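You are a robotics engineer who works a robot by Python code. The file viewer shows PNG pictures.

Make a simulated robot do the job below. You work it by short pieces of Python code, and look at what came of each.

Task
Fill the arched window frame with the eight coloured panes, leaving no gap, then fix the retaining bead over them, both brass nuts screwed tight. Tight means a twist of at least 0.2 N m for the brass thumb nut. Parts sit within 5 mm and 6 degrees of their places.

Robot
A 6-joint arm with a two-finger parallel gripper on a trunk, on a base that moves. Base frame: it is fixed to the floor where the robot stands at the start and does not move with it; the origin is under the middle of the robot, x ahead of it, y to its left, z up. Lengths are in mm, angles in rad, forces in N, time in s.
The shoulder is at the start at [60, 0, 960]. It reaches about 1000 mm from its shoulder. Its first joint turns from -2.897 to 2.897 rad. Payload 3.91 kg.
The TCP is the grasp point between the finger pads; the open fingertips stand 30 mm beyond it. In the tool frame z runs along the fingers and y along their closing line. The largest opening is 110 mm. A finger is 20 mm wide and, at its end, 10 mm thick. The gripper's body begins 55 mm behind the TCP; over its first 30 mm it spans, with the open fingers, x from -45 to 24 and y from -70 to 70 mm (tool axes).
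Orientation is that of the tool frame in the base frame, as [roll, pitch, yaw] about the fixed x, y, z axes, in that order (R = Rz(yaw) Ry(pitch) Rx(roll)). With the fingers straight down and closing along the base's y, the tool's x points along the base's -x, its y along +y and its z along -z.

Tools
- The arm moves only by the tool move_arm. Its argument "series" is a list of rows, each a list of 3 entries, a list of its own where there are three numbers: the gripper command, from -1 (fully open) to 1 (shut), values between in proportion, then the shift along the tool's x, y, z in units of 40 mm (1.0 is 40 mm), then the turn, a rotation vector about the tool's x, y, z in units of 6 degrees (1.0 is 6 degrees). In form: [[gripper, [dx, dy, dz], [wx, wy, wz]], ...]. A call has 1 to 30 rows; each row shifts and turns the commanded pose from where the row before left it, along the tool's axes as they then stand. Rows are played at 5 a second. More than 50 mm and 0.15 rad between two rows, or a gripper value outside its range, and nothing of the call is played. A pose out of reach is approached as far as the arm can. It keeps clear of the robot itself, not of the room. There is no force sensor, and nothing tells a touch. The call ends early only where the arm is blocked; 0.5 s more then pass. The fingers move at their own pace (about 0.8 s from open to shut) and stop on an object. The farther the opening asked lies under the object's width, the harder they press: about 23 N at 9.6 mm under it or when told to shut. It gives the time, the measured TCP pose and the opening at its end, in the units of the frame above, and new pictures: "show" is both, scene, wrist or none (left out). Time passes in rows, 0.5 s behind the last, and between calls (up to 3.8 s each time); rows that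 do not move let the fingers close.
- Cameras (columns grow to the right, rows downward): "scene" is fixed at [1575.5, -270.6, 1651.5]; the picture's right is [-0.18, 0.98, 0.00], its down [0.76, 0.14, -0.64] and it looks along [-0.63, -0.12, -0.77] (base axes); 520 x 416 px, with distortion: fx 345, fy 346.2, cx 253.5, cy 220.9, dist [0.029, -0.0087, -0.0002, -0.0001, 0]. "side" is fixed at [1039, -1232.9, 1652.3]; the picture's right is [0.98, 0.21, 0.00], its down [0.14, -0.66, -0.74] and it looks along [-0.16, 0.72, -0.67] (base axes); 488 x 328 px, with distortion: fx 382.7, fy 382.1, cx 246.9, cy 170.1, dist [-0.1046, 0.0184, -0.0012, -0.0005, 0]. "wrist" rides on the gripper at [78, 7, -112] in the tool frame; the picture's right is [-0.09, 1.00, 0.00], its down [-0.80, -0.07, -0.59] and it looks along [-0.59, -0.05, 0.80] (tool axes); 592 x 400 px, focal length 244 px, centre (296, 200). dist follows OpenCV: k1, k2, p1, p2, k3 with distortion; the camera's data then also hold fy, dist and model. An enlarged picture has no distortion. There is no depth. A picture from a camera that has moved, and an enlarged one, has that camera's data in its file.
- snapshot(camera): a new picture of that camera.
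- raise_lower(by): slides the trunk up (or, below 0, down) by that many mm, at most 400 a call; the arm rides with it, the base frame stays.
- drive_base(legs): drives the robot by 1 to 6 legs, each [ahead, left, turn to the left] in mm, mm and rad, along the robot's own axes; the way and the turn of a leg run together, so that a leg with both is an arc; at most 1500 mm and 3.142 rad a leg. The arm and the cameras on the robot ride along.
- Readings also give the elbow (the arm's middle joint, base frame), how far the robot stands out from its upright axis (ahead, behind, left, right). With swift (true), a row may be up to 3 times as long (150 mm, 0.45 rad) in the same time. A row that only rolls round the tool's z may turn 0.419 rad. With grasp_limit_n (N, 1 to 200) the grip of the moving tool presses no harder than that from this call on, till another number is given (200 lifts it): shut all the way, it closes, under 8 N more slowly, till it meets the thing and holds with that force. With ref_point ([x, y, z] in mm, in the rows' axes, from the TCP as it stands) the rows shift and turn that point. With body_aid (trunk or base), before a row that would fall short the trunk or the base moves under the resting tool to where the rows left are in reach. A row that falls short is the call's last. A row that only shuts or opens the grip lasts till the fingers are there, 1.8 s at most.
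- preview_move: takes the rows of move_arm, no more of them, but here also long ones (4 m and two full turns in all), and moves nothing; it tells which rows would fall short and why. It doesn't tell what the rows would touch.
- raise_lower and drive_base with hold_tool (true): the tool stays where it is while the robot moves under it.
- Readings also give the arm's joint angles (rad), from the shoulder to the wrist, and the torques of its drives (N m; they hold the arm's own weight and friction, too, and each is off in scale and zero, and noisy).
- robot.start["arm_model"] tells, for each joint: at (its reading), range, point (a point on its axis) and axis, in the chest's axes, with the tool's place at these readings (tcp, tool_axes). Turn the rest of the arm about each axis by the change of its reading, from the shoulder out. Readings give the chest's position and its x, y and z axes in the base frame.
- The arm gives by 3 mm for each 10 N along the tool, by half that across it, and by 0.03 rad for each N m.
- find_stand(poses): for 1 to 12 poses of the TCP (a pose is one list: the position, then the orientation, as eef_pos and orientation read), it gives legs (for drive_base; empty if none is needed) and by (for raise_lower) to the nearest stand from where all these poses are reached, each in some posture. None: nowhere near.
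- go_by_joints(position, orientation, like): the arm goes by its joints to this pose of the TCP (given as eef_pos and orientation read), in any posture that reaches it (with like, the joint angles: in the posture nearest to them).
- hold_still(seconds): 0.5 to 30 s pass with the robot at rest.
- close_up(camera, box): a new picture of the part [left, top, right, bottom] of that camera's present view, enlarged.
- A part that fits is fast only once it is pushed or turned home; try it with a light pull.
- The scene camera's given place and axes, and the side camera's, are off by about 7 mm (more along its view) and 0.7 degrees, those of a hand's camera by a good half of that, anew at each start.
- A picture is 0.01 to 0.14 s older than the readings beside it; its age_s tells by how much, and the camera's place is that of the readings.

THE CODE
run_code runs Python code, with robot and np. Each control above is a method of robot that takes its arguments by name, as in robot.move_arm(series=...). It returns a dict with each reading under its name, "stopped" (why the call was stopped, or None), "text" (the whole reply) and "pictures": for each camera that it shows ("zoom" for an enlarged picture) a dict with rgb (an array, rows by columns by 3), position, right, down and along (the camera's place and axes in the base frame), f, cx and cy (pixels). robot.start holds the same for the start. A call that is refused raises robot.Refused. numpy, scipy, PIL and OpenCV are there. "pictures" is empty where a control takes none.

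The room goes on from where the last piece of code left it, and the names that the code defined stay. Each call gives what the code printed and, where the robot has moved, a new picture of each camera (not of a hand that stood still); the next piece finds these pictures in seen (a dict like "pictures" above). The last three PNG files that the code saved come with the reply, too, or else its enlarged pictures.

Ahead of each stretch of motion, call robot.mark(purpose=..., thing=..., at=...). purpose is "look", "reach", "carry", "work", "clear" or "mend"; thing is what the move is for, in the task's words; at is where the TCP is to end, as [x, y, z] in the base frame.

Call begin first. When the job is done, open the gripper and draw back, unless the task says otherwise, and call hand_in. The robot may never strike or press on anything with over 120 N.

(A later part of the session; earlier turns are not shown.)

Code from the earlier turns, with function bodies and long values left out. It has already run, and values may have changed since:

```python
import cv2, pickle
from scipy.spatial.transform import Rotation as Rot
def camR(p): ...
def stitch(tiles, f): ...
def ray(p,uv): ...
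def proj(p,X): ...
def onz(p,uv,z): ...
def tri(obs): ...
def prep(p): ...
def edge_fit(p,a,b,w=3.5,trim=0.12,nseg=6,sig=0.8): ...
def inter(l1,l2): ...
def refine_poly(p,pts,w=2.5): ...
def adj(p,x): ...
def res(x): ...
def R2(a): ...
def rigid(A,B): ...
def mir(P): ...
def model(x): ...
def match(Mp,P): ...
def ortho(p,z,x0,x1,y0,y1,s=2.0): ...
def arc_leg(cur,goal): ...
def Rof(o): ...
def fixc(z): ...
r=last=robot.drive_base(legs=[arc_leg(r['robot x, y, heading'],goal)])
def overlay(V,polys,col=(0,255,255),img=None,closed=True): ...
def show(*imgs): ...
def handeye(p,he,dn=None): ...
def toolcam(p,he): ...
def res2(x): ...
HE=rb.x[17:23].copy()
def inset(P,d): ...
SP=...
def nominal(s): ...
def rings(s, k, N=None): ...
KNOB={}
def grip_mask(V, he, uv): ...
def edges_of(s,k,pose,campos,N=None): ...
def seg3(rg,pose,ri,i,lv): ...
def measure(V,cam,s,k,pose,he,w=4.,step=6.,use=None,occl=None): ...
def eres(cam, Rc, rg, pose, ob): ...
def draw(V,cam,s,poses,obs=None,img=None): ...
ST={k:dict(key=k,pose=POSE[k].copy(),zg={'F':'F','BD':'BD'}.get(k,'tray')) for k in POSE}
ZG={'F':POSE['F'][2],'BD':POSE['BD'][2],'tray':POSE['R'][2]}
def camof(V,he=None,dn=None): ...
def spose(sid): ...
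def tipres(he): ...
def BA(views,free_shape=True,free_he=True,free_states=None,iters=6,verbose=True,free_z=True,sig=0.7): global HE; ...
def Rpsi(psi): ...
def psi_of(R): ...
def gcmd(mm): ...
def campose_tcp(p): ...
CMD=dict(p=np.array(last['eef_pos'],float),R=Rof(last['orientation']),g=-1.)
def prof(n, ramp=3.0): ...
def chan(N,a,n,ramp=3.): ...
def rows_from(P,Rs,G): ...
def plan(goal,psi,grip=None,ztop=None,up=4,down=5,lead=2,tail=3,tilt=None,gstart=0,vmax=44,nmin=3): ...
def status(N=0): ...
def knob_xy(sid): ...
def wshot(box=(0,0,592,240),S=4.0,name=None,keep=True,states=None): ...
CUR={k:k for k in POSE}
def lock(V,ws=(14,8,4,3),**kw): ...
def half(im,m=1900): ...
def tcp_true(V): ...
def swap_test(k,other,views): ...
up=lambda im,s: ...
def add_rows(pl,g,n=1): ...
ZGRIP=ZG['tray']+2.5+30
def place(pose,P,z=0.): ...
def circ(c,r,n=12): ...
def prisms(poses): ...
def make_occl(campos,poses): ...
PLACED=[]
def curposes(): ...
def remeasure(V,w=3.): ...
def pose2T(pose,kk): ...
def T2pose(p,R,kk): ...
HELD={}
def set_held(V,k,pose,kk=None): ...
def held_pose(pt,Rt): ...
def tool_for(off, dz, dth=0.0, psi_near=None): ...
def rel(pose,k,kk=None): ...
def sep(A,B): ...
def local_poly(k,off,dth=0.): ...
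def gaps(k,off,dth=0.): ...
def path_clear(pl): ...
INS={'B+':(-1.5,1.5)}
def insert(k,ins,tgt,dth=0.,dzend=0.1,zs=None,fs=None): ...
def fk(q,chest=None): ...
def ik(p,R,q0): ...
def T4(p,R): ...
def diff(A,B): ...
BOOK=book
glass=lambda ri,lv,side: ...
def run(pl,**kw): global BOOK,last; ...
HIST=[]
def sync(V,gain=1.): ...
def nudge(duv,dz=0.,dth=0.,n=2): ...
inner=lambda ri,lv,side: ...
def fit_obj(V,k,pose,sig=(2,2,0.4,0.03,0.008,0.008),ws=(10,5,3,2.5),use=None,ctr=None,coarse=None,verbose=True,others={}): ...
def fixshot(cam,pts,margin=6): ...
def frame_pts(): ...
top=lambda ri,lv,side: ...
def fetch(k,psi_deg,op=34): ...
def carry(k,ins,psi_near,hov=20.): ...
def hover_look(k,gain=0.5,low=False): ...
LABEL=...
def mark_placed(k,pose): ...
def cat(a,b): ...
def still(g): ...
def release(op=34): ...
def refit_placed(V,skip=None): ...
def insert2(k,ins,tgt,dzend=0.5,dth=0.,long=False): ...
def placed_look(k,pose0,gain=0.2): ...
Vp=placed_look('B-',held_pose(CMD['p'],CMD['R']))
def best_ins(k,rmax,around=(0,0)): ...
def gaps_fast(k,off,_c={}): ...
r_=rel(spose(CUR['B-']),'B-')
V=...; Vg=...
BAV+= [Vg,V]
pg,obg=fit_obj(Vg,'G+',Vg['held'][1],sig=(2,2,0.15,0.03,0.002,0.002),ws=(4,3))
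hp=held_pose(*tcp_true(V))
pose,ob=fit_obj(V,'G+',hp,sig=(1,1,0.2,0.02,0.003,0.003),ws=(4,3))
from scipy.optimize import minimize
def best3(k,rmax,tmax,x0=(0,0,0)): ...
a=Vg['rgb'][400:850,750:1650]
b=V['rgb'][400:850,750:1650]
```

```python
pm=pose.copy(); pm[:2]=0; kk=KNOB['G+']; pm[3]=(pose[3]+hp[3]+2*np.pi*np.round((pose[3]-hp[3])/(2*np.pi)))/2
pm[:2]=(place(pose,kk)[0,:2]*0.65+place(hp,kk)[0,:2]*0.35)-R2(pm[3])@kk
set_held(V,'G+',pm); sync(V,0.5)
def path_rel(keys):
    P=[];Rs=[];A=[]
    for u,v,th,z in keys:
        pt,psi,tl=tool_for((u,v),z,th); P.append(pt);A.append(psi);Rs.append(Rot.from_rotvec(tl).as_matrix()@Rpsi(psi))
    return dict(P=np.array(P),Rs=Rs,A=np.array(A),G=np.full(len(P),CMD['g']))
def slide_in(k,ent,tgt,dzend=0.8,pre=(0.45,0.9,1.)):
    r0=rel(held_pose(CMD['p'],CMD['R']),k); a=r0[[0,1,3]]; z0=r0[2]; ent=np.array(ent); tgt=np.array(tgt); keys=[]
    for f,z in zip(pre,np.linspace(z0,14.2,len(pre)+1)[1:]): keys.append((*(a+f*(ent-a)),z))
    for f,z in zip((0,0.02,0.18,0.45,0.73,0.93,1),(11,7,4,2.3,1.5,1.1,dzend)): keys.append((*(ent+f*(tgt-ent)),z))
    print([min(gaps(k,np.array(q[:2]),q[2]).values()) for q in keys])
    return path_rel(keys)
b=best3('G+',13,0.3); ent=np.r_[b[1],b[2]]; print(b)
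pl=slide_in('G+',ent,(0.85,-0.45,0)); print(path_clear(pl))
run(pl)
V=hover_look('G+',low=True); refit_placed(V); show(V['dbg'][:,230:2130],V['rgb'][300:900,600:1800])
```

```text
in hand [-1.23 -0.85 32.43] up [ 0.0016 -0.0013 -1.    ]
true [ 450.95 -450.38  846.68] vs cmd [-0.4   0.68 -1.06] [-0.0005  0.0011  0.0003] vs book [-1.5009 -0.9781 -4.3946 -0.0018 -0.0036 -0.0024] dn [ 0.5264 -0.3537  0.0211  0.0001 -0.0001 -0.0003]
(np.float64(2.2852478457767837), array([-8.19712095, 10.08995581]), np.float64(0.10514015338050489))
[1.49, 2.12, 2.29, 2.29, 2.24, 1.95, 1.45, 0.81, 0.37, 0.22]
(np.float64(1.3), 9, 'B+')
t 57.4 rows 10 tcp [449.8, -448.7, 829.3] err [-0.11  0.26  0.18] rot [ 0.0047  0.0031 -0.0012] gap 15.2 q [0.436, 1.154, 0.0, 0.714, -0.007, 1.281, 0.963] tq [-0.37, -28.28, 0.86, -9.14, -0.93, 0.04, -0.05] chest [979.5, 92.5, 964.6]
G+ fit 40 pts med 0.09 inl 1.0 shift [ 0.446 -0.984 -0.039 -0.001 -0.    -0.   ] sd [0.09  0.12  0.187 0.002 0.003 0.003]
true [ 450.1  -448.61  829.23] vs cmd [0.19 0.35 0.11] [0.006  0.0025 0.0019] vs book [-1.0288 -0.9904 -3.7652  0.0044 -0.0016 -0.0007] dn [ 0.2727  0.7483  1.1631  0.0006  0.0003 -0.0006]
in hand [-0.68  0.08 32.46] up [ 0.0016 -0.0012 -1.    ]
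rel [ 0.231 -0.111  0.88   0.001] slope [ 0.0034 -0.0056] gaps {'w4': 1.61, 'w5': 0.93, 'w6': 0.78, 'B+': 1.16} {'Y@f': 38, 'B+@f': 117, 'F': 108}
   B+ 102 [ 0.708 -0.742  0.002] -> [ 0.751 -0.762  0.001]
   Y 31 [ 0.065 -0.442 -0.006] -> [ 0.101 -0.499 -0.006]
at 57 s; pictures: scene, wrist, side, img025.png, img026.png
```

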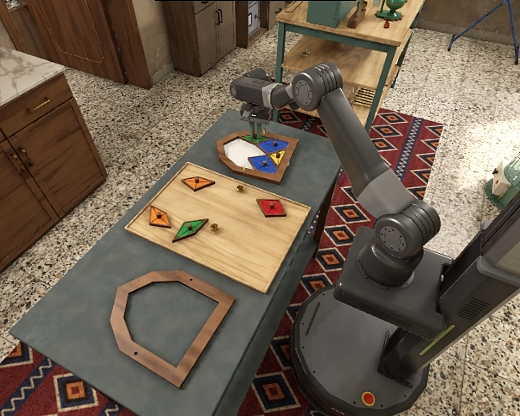

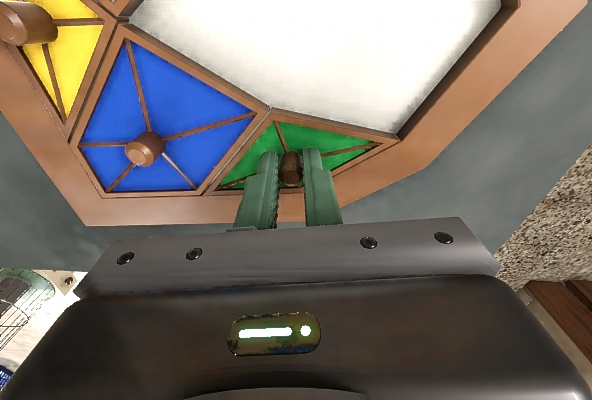

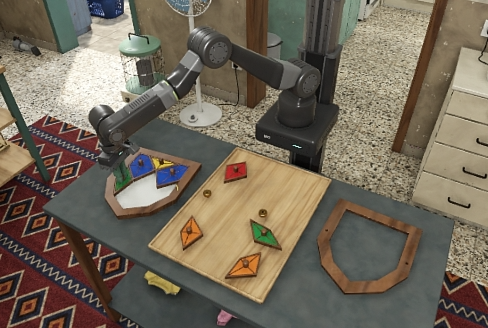

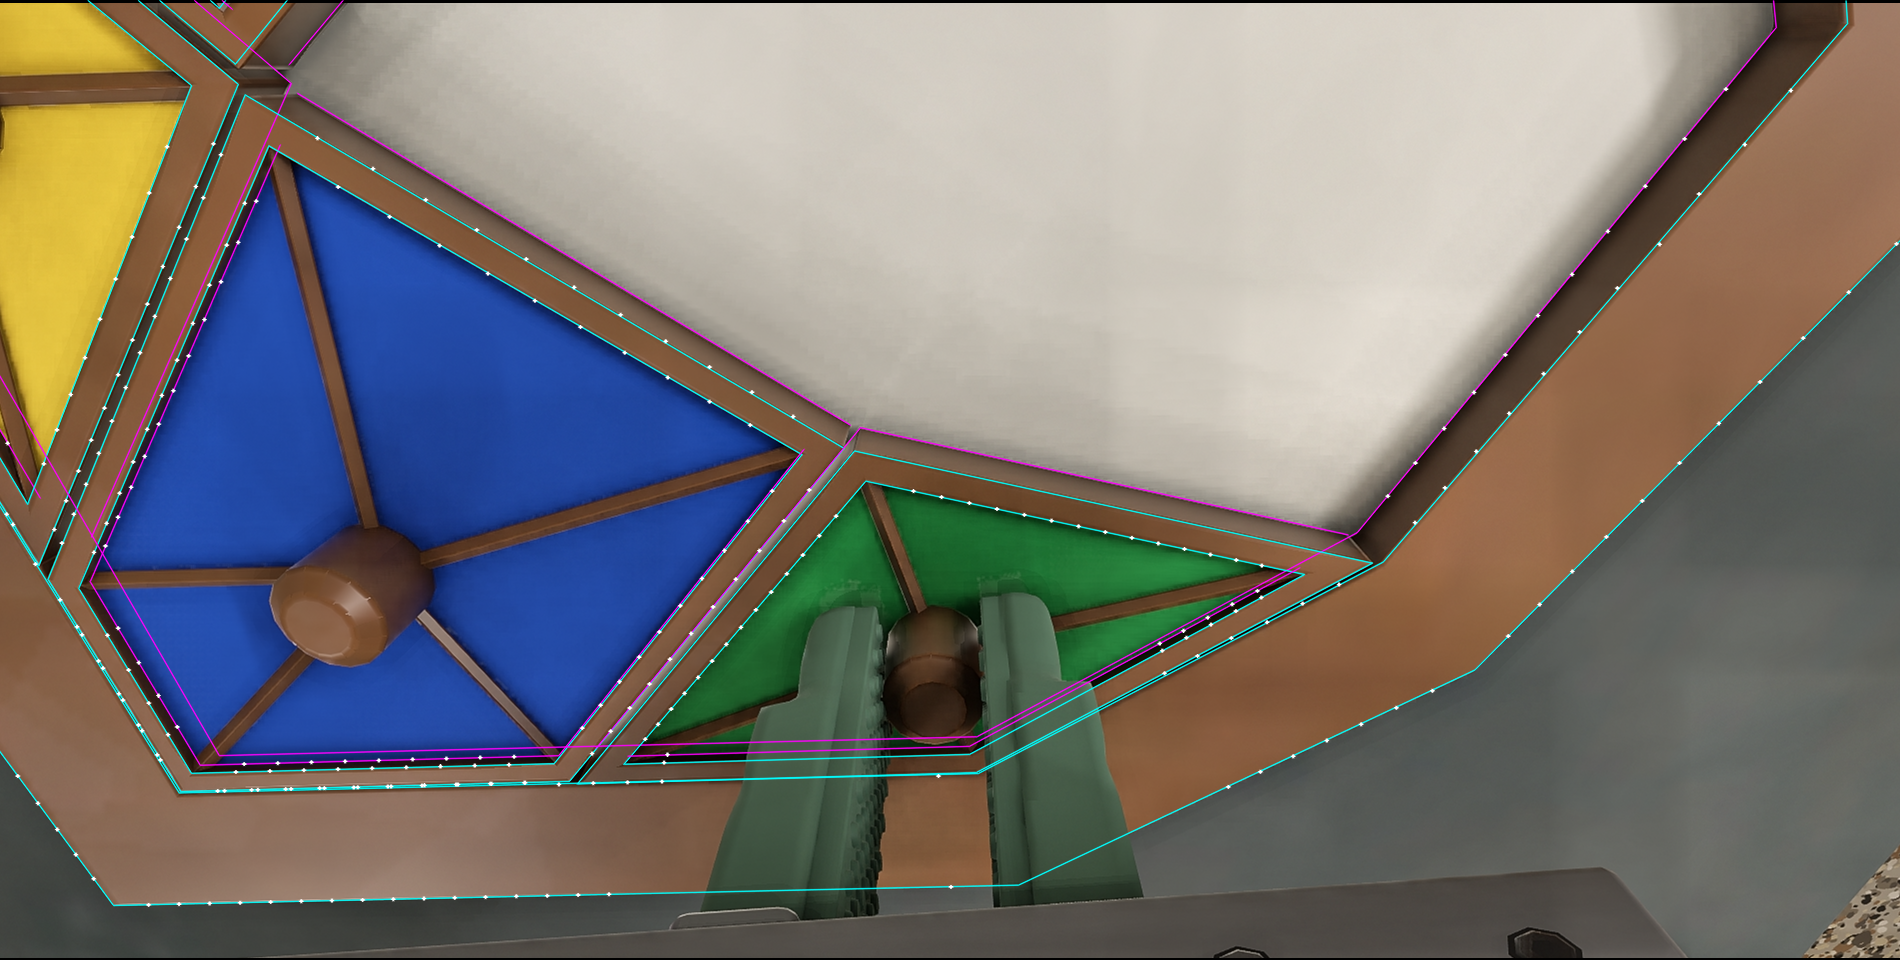

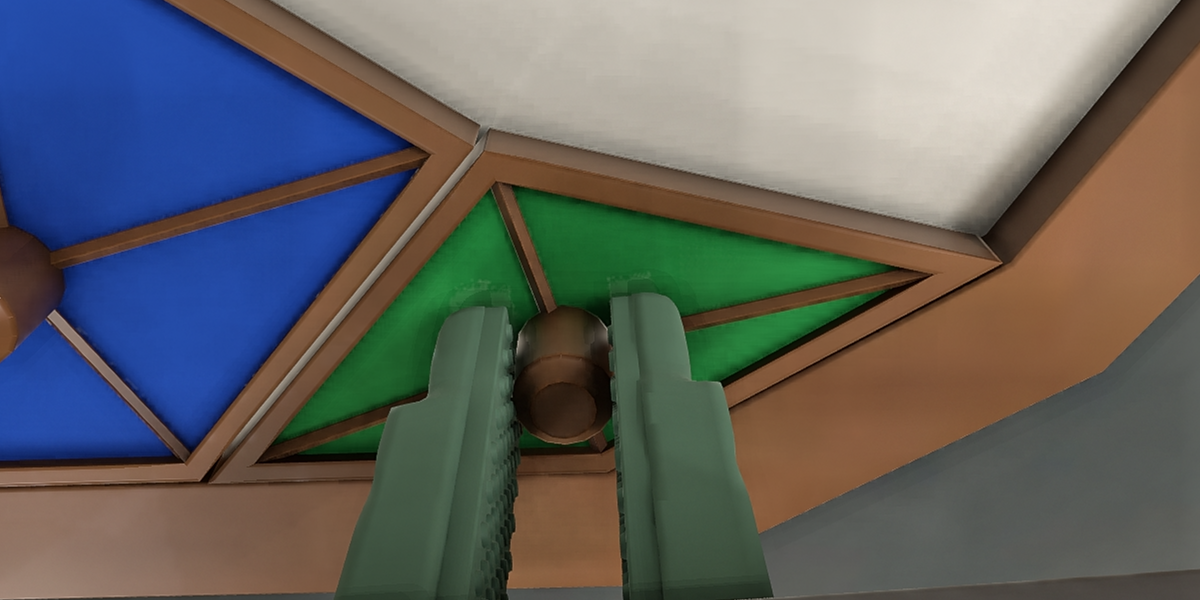

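```python
BAV.append(V)
def carry(k,ent,psi_near,hov=20.):
    ent=np.r_[ent,0][:3]
    pt,psi,tl=tool_for(ent[:2],hov,ent[2],psi_near=np.radians(psi_near))
    pl=plan(pt,psi,ztop=ZGRIP+62,tilt=tl); pc=path_clear(pl); print('to',pt.round(1),np.degrees(psi).round(1),len(pl['P']),pc,gaps(k,ent[:2],ent[2]))
    assert pc[0]>4
    pv=robot.preview_move(series=rows_from(pl['P'],pl['Rs'],pl['G'])[:30])['text']; assert 'every row is in reach' in pv, pv
    robot.mark(purpose='carry',thing=LABEL[k],at=(tool_for((0,0),0)[0]).tolist()); run(pl)
def recenter(off=(-1.2,-1.4,-2.2),rot=(0.0005,-0.0033,-0.0015)):
    R=Rot.from_rotvec(rot).as_matrix()@BOOK[:3,:3]; psi=CMD['psi']+((psi_of(R)-CMD['psi']+np.pi)%(2*np.pi)-np.pi); CMD.update(p=BOOK[:3,3]+off,R=R,psi=psi)
mark_placed('G+',V['held'][1]); release()
recenter((-0.9,-1.6,-1.5))
Vg=fetch('G-',-100)
b=best3('G-',13,0.3); ENT=np.r_[b[1],b[2]]; print(b)
recenter((-1.2,-1.2,-2.8))
carry('G-',ENT,-180)
V=hover_look('G-'); refit_placed(V); show(half(Vg['dbg'],1300),V['dbg'][:,230:2130])
```

```text
t 57.9 rows 1 tcp [450.1, -448.6, 829.0] err [ 0.1   0.19 -0.18] rot [ 0.0017  0.0019 -0.0021] gap 33.8 q [0.436, 1.154, 0.0, 0.716, -0.005, 1.278, 0.963] tq [-0.48, -27.44, 0.9, -9.32, -0.85, 0.09, 0.0] chest [979.5, 92.5, 964.7]
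t 63.1 rows 22 tcp [944.4, -572.8, 827.4] err [ 0.04  0.14 -1.18] rot [ 0.0009 -0.0006 -0.0003] gap 15.0 q [-0.358, 0.949, 0.0, 1.152, 0.003, 1.045, 0.246] tq [0.03, -21.57, 0.76, -6.28, -0.58, 0.04, -0.01] chest [981.0, 92.1, 964.7]
G- fit 41 pts med 0.36 inl 0.8 shift [-1.352  1.112 -0.023 -0.006 -0.    -0.   ] sd [0.14  0.121 0.141 0.002 0.002 0.002]
true [ 945.11 -575.85  827.63] vs cmd [ 0.75 -2.91 -0.95] [ 0.0003 -0.0019  0.0039] vs book [-0.3214 -5.249  -0.8792  0.0008 -0.0052  0.0024] dn [ 0.407  -1.2508 -0.2072 -0.0013 -0.0012  0.0026]
in hand [ 3.59 -2.81 31.77] up [ 0.0005  0.0018 -1.    ]
(np.float64(2.114335784119458), array([ 8.06198061, 10.19825815]), np.float64(-0.10497005849346555))
to [ 590.7 -486.   847.7] -182.0 18 (np.float64(8.0), 17, 'B-') {'w1': 2.4, 'w2': 2.11, 'w3': 2.11, 'B-': 2.11}
t 67.2 rows 18 tcp [590.4, -485.7, 848.9] err [-0.26  0.3   1.23] rot [ 0.0012 -0.0015 -0.0039] gap 15.0 q [0.236, 0.983, 0.0, 1.014, 0.002, 1.147, 1.086] tq [0.17, -24.99, 0.84, -8.86, -0.86, 0.09, -0.06] chest [978.9, 92.4, 965.0]
G- fit 45 pts med 1.14 inl 0.47 shift [ 0.378  0.588 -0.034 -0.009 -0.    -0.   ] sd [0.164 0.201 0.193 0.003 0.003 0.003]
true [ 590.76 -485.81  848.19] vs cmd [0.11 0.19 0.52] [ 0.0016 -0.0023 -0.0011] vs book [-1.0398 -0.4872 -3.3999  0.0021 -0.0056 -0.0026] dn [ 0.8685  0.4721  0.7053  0.0013 -0.0006 -0.0005]
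in hand [ 3.94 -3.41 31.81] up [ 0.0004  0.0019 -1.    ]
rel [ 7.649  9.289 20.503 -0.115] slope [-0.0018 -0.0023] gaps {'w1': 1.35, 'w2': 2.19, 'w3': 3.21, 'B-': 1.58} {'Y@f': 50, 'B+@f': 6, 'B-@f': 91, 'F': 177}
   Y 42 [ 0.101 -0.499 -0.006] -> [-0.233 -0.635 -0.004]
   B- 83 [-0.947 -0.614 -0.001] -> [-0.88  -0.525  0.001]
at 67 s; pictures: scene, wrist, side, img027.png, img028.png
```

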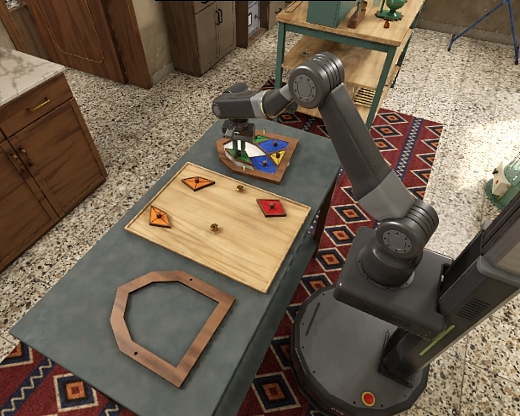

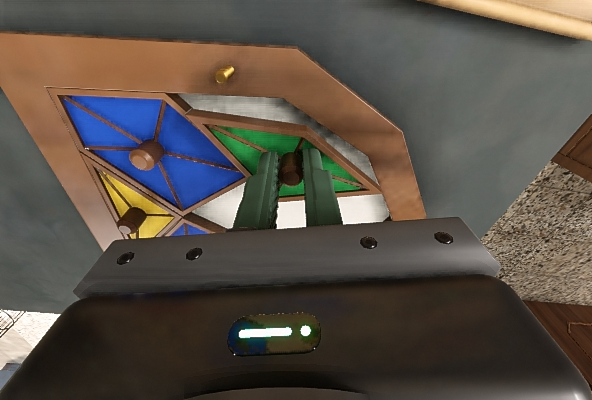

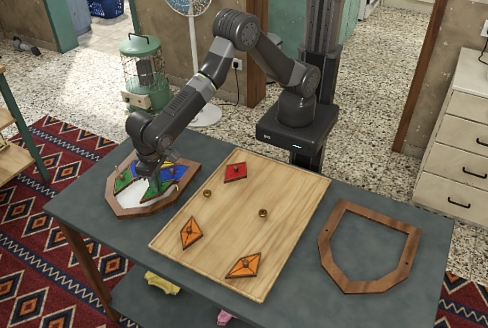

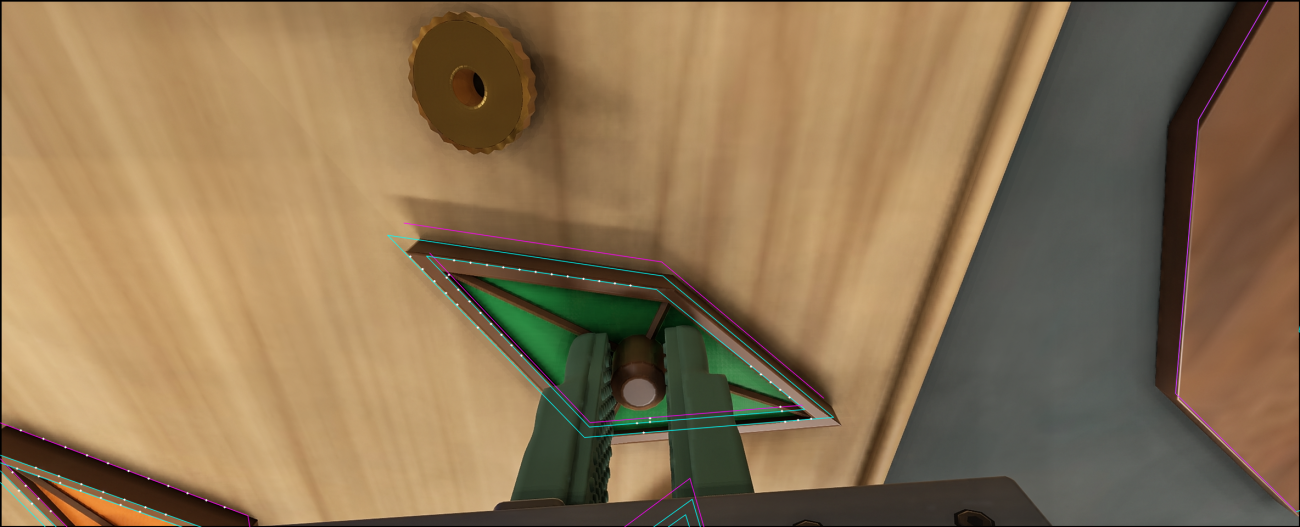

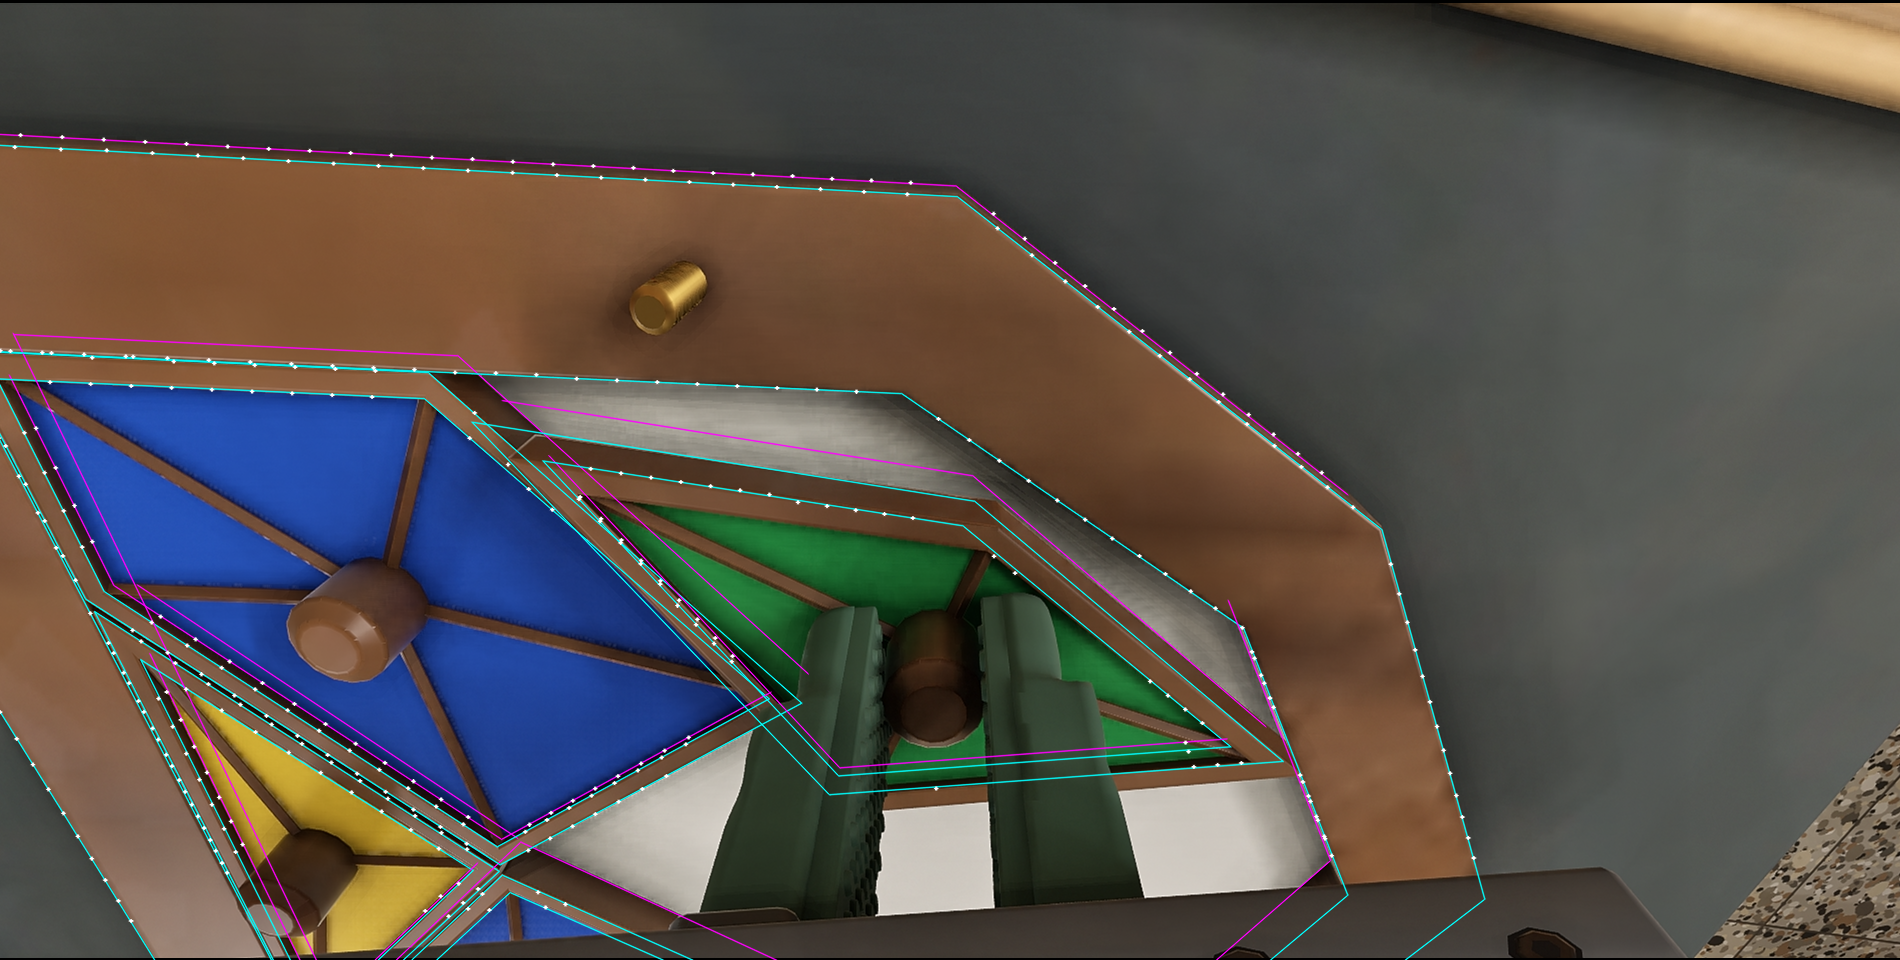

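```python
def colmap(V,k):
    im=V['rgb'].astype(np.float32); R_,G_,B_=im[...,0],im[...,1],im[...,2]; c=k[0]
    m={'G':(G_-R_)/(G_+R_+20)*2,'B':(B_-R_)/(B_+R_+20)*2,'R':(R_-2*G_)/(R_+20)*2,'O':((R_-B_)/(R_+20)-0.6)*6,'Y':((G_-B_)/(G_+20)-0.45)*5}[c]
    return np.clip(m,-0.5,0.5)
def color_init(V,k,pose,rng=7.,step=0.5,ths=(-0.03,-0.015,0,0.015,0.03),others={}):
    cam=camof(V); cm=colmap(V,k); kk=KNOB[k]; P=rings(SP,k)[1][0]; sg=np.sign(cv2.contourArea(P.astype(np.float32),True)); I=[];O=[];Z=[]
    oc=make_occl(cam['position'],dict(others,**{k:pose}))
    for ri,i,lv,side in edges_of(SP,k,pose,cam['position']):
        if ri!=1 or (side>0 and lv==0): continue
        a,b=P[i],P[(i+1)%len(P)]; L=np.linalg.norm(b-a); t=(b-a)/L; n=sg*np.array([-t[1],t[0]])
        for s in np.arange(4,L-4,2.):
            q=a+s*t; z=-SP['gd']*lv; X=place(pose,q,z)
            if grip_mask(V,HE,proj(cam,X))[0] or oc(X[0],k): continue
            I.append(q+0.9*n);O.append(q-0.9*n);Z.append(z)
    I=np.array(I);O=np.array(O);Z=np.array(Z); g=np.arange(-rng,rng+.01,step); D=np.array([(x,y,0) for x in g for y in g]); best=(-9,)
    c0=place(pose,kk)[0]
    for th in ths:
        p2=np.array(pose,float); p2[3]+=th; p2[:2]=c0[:2]-R2(p2[3])@kk; sc=0
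        for Q,s in ((I,1),(O,-1)):
            X=(place(p2,Q,Z)[None]+D[:,None]).reshape(-1,3); uv=proj(cam,X).astype(np.float32).reshape(len(D),-1,2)
            sc=sc+s*cv2.remap(cm,uv[...,0],uv[...,1],cv2.INTER_LINEAR).mean(1)
        j=sc.argmax()
        if sc[j]>best[0]: p2[:2]+=D[j,:2]; best=(sc[j],p2,D[j,:2],th)
    print('colour search',round(float(best[0]),2),best[2],best[3]); return best[1]
def refit_held(V,k,pose0,low=False,sig=(1,1,0.2,0.02,0.003,0.003)):
    p0=color_init(V,k,pose0); return fit_obj(V,k,p0,sig=sig,ws=(7,4,3),use=inner if low else None)
HELD['p']=np.array([0,-0.2,32.3])
pose,ob=refit_held(V,'G-',held_pose(*tcp_true(V))); V['extra']={'G-':pose}; V['held']=('G-',pose,ob); lock(V,ws=(3,))
pose,ob=fit_obj(V,'G-',pose,sig=(1,1,0.3,0.02,0.003,0.003),ws=(6,3)); set_held(V,'G-',pose); r_=rel(pose,'G-'); print(r_.round(3),gaps('G-',r_[:2],r_[3]))
ps={a:b for a,b in curposes().items() if a=='F' or a in PLACED}; ps['G-']=pose
show(draw(V,camof(V),SP,ps,dict(V['ob'],held=ob))[:,230:2130])
```

```text
colour search 0.75 [-1.  -0.5] 0.015
G- fit 52 pts med 0.09 inl 0.98 shift [ 0.28   0.117  0.017 -0.001  0.    -0.   ] sd [0.115 0.13  0.175 0.002 0.003 0.003]
G- fit 53 pts med 0.12 inl 0.98 shift [-0.011 -0.041  0.031 -0.    -0.    -0.   ] sd [0.13  0.135 0.229 0.002 0.003 0.003]
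in hand [-0.69  0.21 32.25] up [ 0.0004  0.0018 -1.    ]
[11.782 13.535 20.047 -0.101] {'w2': 3.59, 'w3': 0.96, 'B-': 2.33}
at 67 s; pictures: img029.png
```

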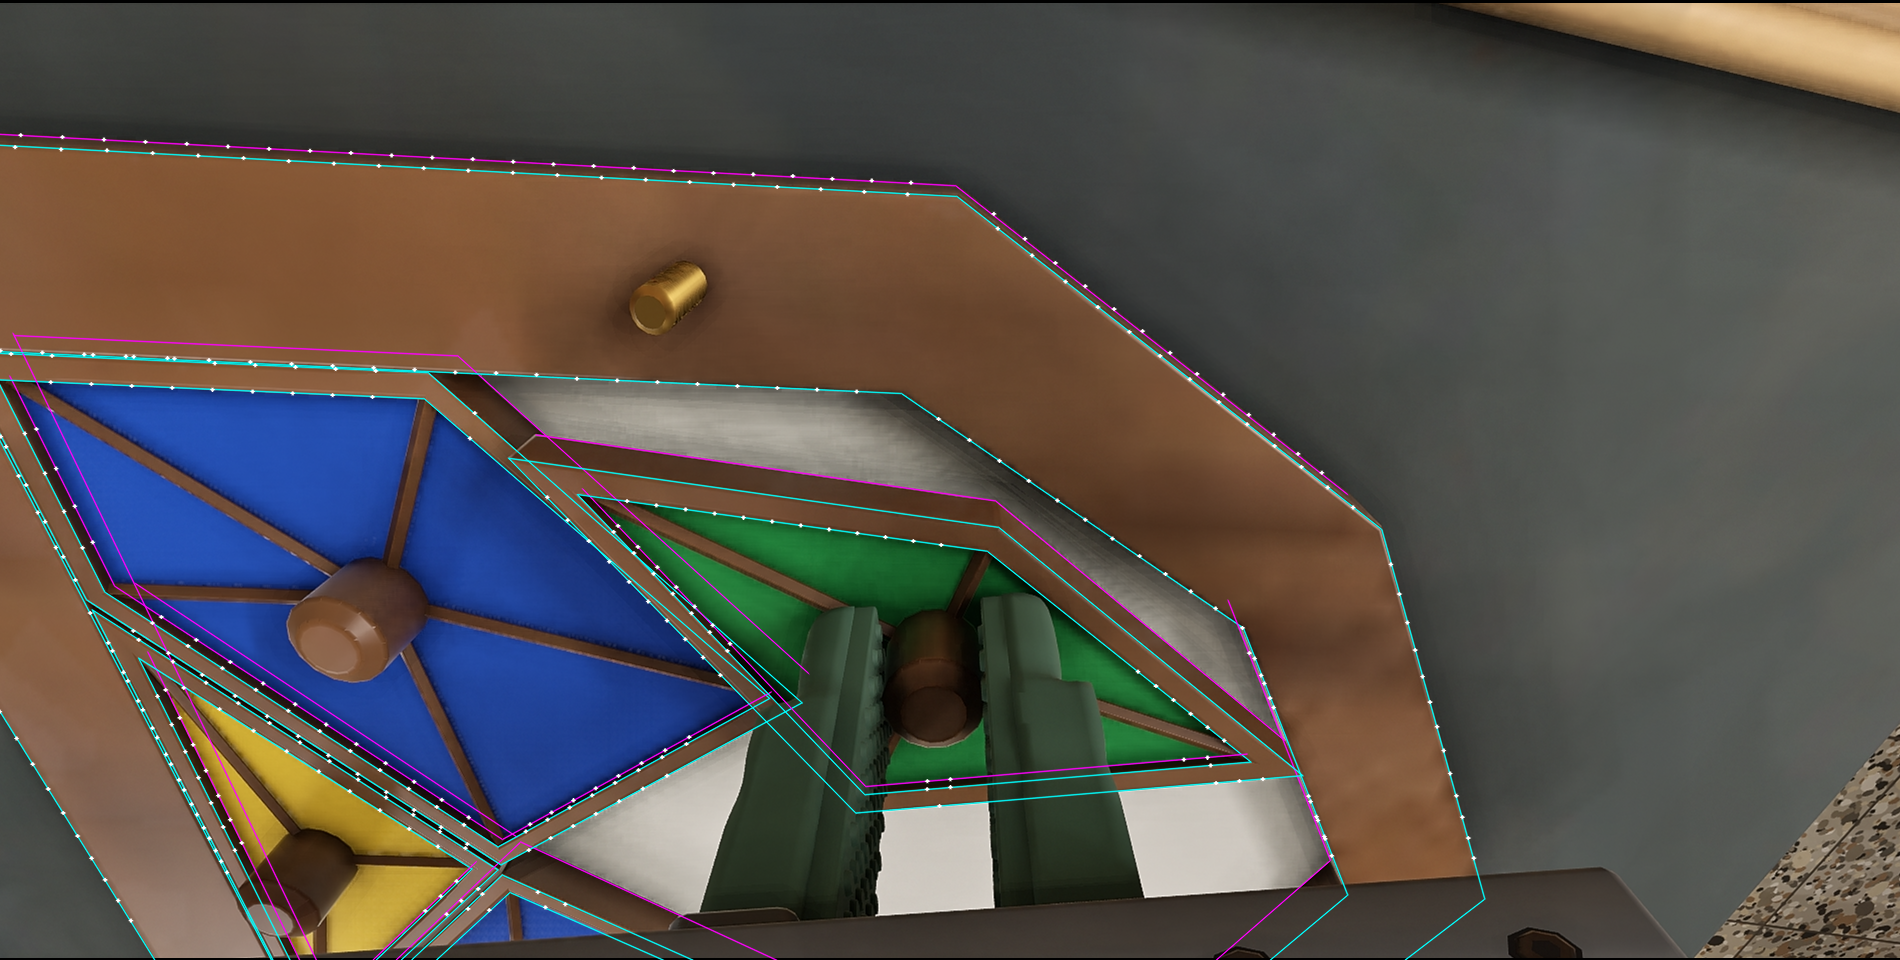

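```python
BAV.append(V)
def hover_look(k,gain=0.5,low=False):
    V=wshot((0,0,592,240),4,'hover '+k,states=[s for a,s in CUR.items() if a!=k])
    V['extra']={k:held_pose(*tcp_true(V))}; lock(V)
    pose,ob=refit_held(V,k,held_pose(*tcp_true(V)),low); V['extra']={k:pose}; V['held']=(k,pose,ob)
    sync(V,gain); set_held(V,k,pose); r_=rel(pose,k); print('rel',r_.round(3),'slope',pose[4:6].round(4),'gaps',gaps(k,r_[:2],r_[3]),{s:len(o) for s,o in V['ob'].items() if len(o)})
    ps={a:b for a,b in curposes().items() if a=='F' or a in PLACED}; ps[k]=pose
    V['dbg']=draw(V,camof(V),SP,ps,dict(V['ob'],held=ob))
    return V
b=best3('G-',15.5,0.3); ENT=np.r_[b[1],b[2]]; print(b)
pl=slide_in('G-',ENT,(-1.0,-0.4,0),pre=(0.7,1.)); run(pl)
V=hover_look('G-',low=True); refit_placed(V); show(V['dbg'][:,230:2130])
```

```text
(np.float64(2.4125441726536136), array([ 9.67012442, 12.11357477]), np.float64(-0.12642833975431444))
[1.95, 2.41, 2.41, 2.35, 1.91, 1.38, 0.73, 0.24, 0.07]
t 69.3 rows 9 tcp [605.0, -475.2, 830.4] err [-0.71 -1.08  1.46] rot [ 0.0002  0.0014 -0.0011] gap 15.0 q [0.223, 0.97, 0.0, 1.098, 0.0, 1.073, 1.0] tq [-0.21, -24.76, 0.92, -8.08, -0.81, 0.0, 0.02] chest [979.0, 92.4, 965.0]
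colour search 0.78 [-0.5  0. ] 0
G- fit 38 pts med 0.06 inl 1.0 shift [ 0.48  -0.054 -0.015 -0.    -0.    -0.   ] sd [0.117 0.152 0.185 0.002 0.003 0.003]
true [ 605.43 -474.78  830.09] vs cmd [-0.28 -0.65  1.15] [ 0.0015  0.0016 -0.0016] vs book [-1.2617 -1.2431 -2.4269  0.0027 -0.0029 -0.0037] dn [ 0.2197  0.124  -0.1897  0.0014 -0.0008  0.0012]
in hand [-0.71  0.26 32.27] up [ 0.0003  0.0018 -1.    ]
rel [-0.767  0.308  1.939 -0.002] slope [ 0.0017 -0.0012] gaps {'w1': 0.18, 'w2': 0.24, 'w3': 1.02, 'B-': 1.42} {'Y@f': 43, 'B-@f': 83, 'F': 136}
   Y 36 [-0.233 -0.635 -0.004] -> [-0.348 -0.677 -0.003]
   B- 83 [-0.88  -0.525  0.001] -> [-0.857 -0.5    0.001]
at 69 s; pictures: scene, wrist, side, img030.png
```

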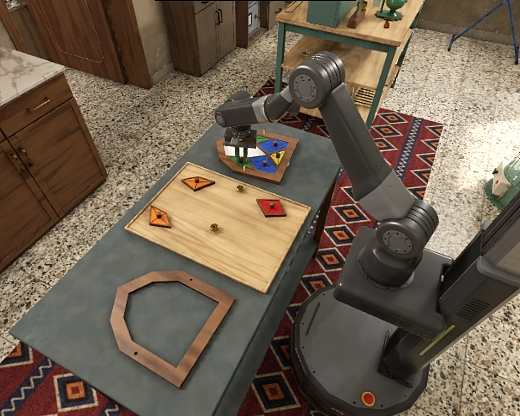

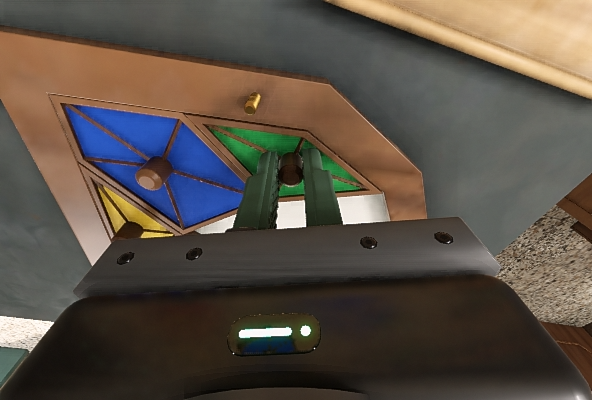

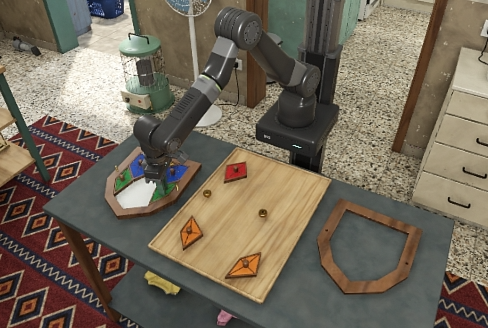

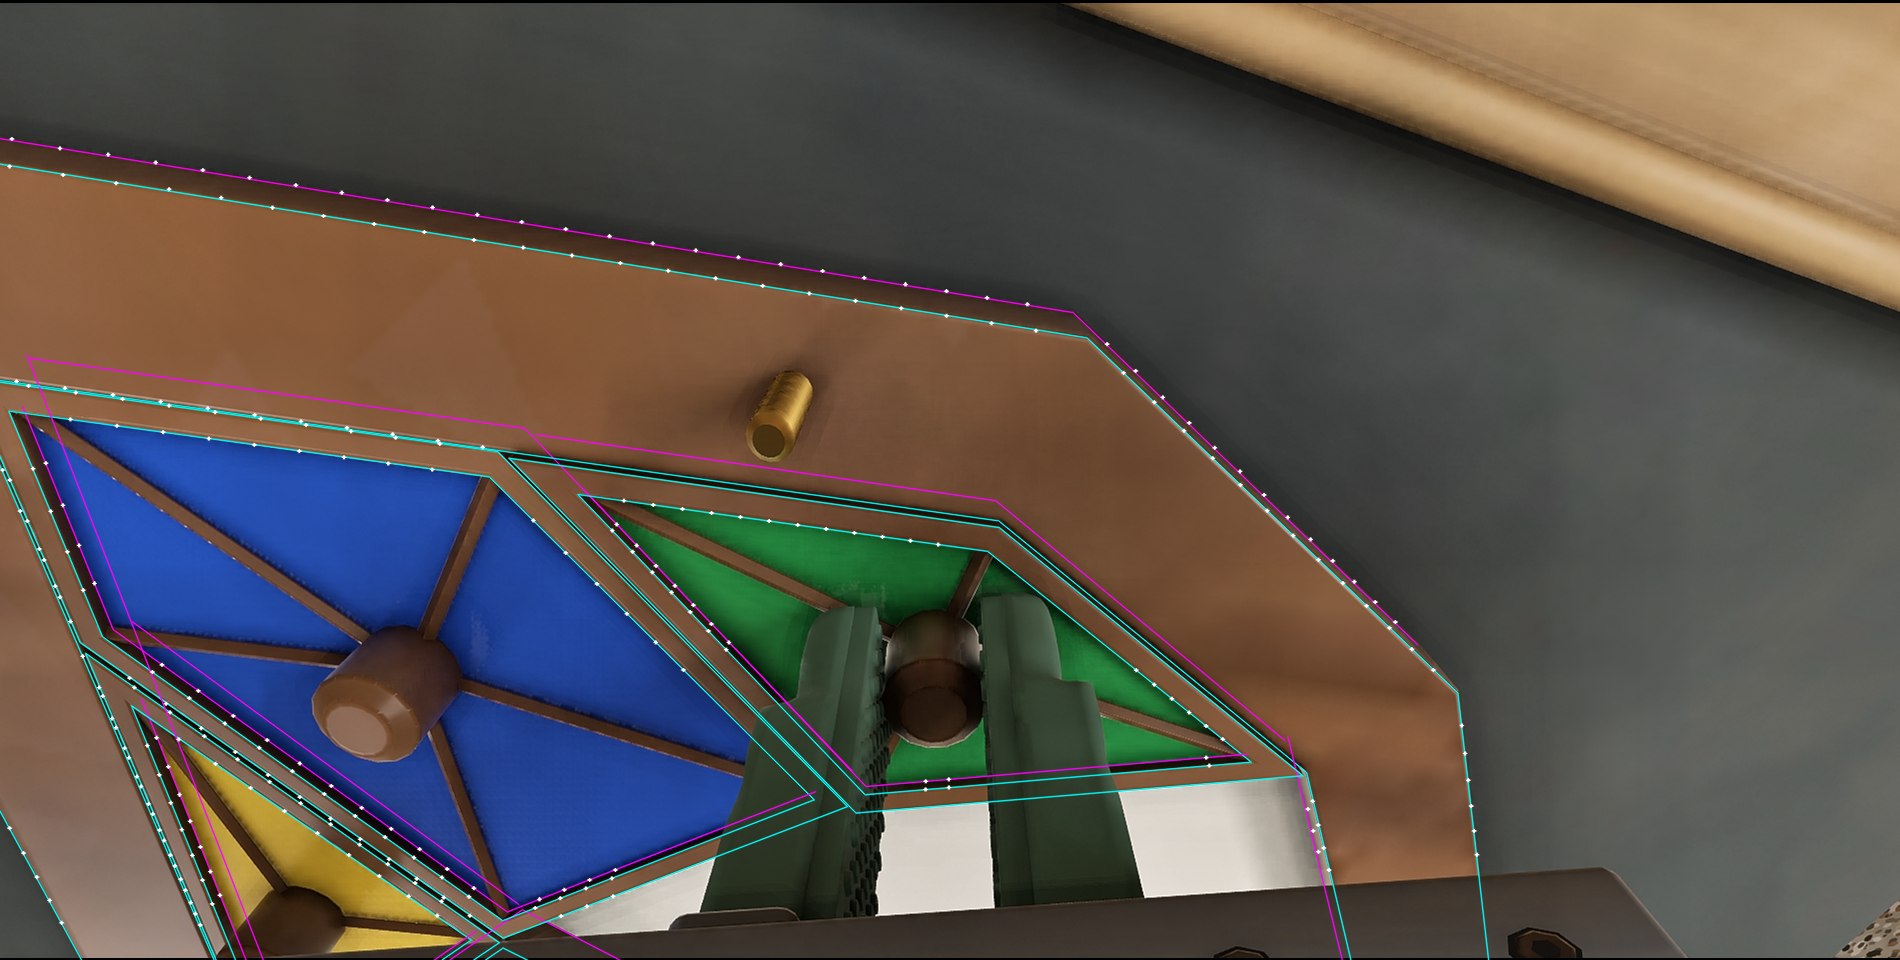

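```python
BAV.append(V); SP['bt']=10.
def fetch(k,psi_deg,op=34):
    g=np.r_[knob_xy(CUR[k]),ZG['tray']+2.7+30]
    robot.mark(purpose='reach',thing=LABEL[k],at=g.tolist())
    pl=add_rows(plan(g,np.radians(psi_deg),gcmd(op),ztop=ZGRIP+52,up=4,down=6,lead=2,tail=4,gstart=2),1.)
    pv=robot.preview_move(series=rows_from(pl['P'],pl['Rs'],pl['G'])[:30])['text']
    assert 'every row is in reach' in pv, pv
    run(pl); assert 13<last['finger_gap']<17
    V=wshot((0,0,592,240),4,'grip '+k,states=[]); V['ob']={}
    pt,Rt=tcp_true(V); p0=spose(CUR[k]).copy(); p0[:2]+=(pt+Rt@[0,0,32.3])[:2]-knob_xy(CUR[k])
    pose,ob=refit_held(V,k,p0,sig=(1,1,0.8,0.02,0.002,0.002)); V['held']=(k,pose,ob)
    sync(V,0.); set_held(V,k,pose)
    V['dbg']=draw(V,camof(V),SP,dict(curposes(),**{k:pose}),dict(held=ob)); return V
run(add_rows(nudge((0,-0.3),dz=-1.4),gcmd(34)))
Vp=placed_look('G-',held_pose(CMD['p'],CMD['R'])); BAV.append(Vp)
recenter((-0.7,-1.8,-1.5))
Vg=fetch('O+',-82)
b=best3('O+',3.5,0.001); ENT=np.r_[b[1],b[2]]; print(b)
recenter((-1.2,-1.1,-3.0))
carry('O+',ENT,-212)
V=hover_look('O+'); refit_placed(V); show(half(Vg['dbg'],1300),V['dbg'][:,230:2130])
```

```text
t 70.4 rows 3 tcp [604.2, -474.1, 828.9] err [-1.42  0.05  0.78] rot [-0.0006  0.0007 -0.0023] gap 34.3 q [0.223, 0.974, 0.0, 1.101, -0.002, 1.068, 1.0] tq [-0.33, -24.51, 0.97, -7.6, -0.75, -0.06, 0.0] chest [979.0, 92.5, 965.0]
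G- fit 35 pts med 0.17 inl 0.83 shift [-0.138  0.553  0.064 -0.     0.     0.   ] sd [0.177 0.285 0.261 0.005 0.001 0.001]
true [ 605.62 -474.29  828.35] vs cmd [-0.   -0.14  0.23] [-0.0003  0.0009 -0.0012] vs book [-1.1215 -1.0508 -2.7744  0.0017 -0.0027 -0.004 ] dn [ 0.418   0.0015 -0.0495  0.0022 -0.0006 -0.0003]
placed G- [-0.649 -0.84   0.025 -0.001] {'w1': 0.34, 'w2': 0.94, 'w3': 2.03, 'B-': 0.56}
t 75.6 rows 22 tcp [916.1, -683.8, 826.9] err [ 0.08  1.17 -1.68] rot [ 0.0001 -0.0006 -0.0004] gap 15.1 q [-0.307, 1.194, 0.0, 0.63, 0.003, 1.319, -0.117] tq [0.03, -27.12, 0.9, -8.6, -0.78, 0.17, -0.06] chest [980.3, 91.5, 965.1]
colour search 0.96 [ 1.  -0.5] 0
O+ fit 34 pts med 0.15 inl 0.85 shift [-0.825  0.191  0.099  0.     0.    -0.   ] sd [0.212 0.199 0.609 0.005 0.002 0.002]
true [ 916.55 -684.87  827.17] vs cmd [ 0.53  0.1  -1.41] [-0.0009  0.     -0.0001] vs book [-0.4751 -2.1598 -1.9905 -0.0004 -0.0033 -0.0016] dn [0. 0. 0. 0. 0. 0.]
in hand [-0.33  0.13 31.19] up [-0.0008 -0.0001 -1.    ]
(np.float64(2.734530218936321), array([-2.25740906, -2.67471583]), np.float64(-0.0001574084799095715))
to [ 494.3 -507.2  847.1] -212.3 24 (np.float64(8.0), 23, 'G+') {'w3': 2.73, 'w4': 4.52, 'w5': 4.5, 'B+': 2.73, 'G+': 2.73}
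t 80.7 rows 24 tcp [493.1, -507.9, 847.4] err [-1.18 -0.75  0.32] rot [-0.0033 -0.0001  0.001 ] gap 15.0 q [0.339, 1.164, 0.0, 0.637, 0.0, 1.34, 1.51] tq [-0.18, -28.9, 0.77, -9.72, -0.91, 0.02, -0.05] chest [978.3, 90.8, 965.0]
colour search 0.97 [0.  0.5] -0.015
O+ fit 42 pts med 0.15 inl 1.0 shift [-0.316 -0.103 -0.035  0.012 -0.     0.   ] sd [0.152 0.118 0.191 0.005 0.003 0.003]
true [ 493.43 -507.39  847.55] vs cmd [-0.84 -0.23  0.47] [-0.003   0.0001  0.0017] vs book [-1.8509 -0.7133 -3.8334 -0.0025 -0.0032  0.0002] dn [ 0.3283  0.635  -0.6716 -0.0007 -0.      0.001 ]
in hand [-0.81 -0.04 31.23] up [-0.0012 -0.0001 -1.    ]
rel [-1.1   -2.548 20.434 -0.002] slope [-0.0009  0.0031] gaps {'w3': 3.22, 'w4': 3.73, 'w5': 3.46, 'B+': 1.91, 'G+': 1.6} {'Y@f': 50, 'G+@f': 2, 'G-@f': 68, 'B+@f': 35, 'B-@f': 76, 'F': 55}
   B+ 32 [ 0.751 -0.762  0.001] -> [ 0.527 -0.861  0.002]
   Y 43 [-0.348 -0.677 -0.003] -> [-0.235 -0.545 -0.004]
   B- 65 [-0.857 -0.5    0.001] -> [-0.861 -0.583  0.   ]
   G- 54 [-0.649 -0.84  -0.001] -> [-0.701 -1.033  0.   ]
at 81 s; pictures: scene, wrist, side, img031.png, img032.png
```

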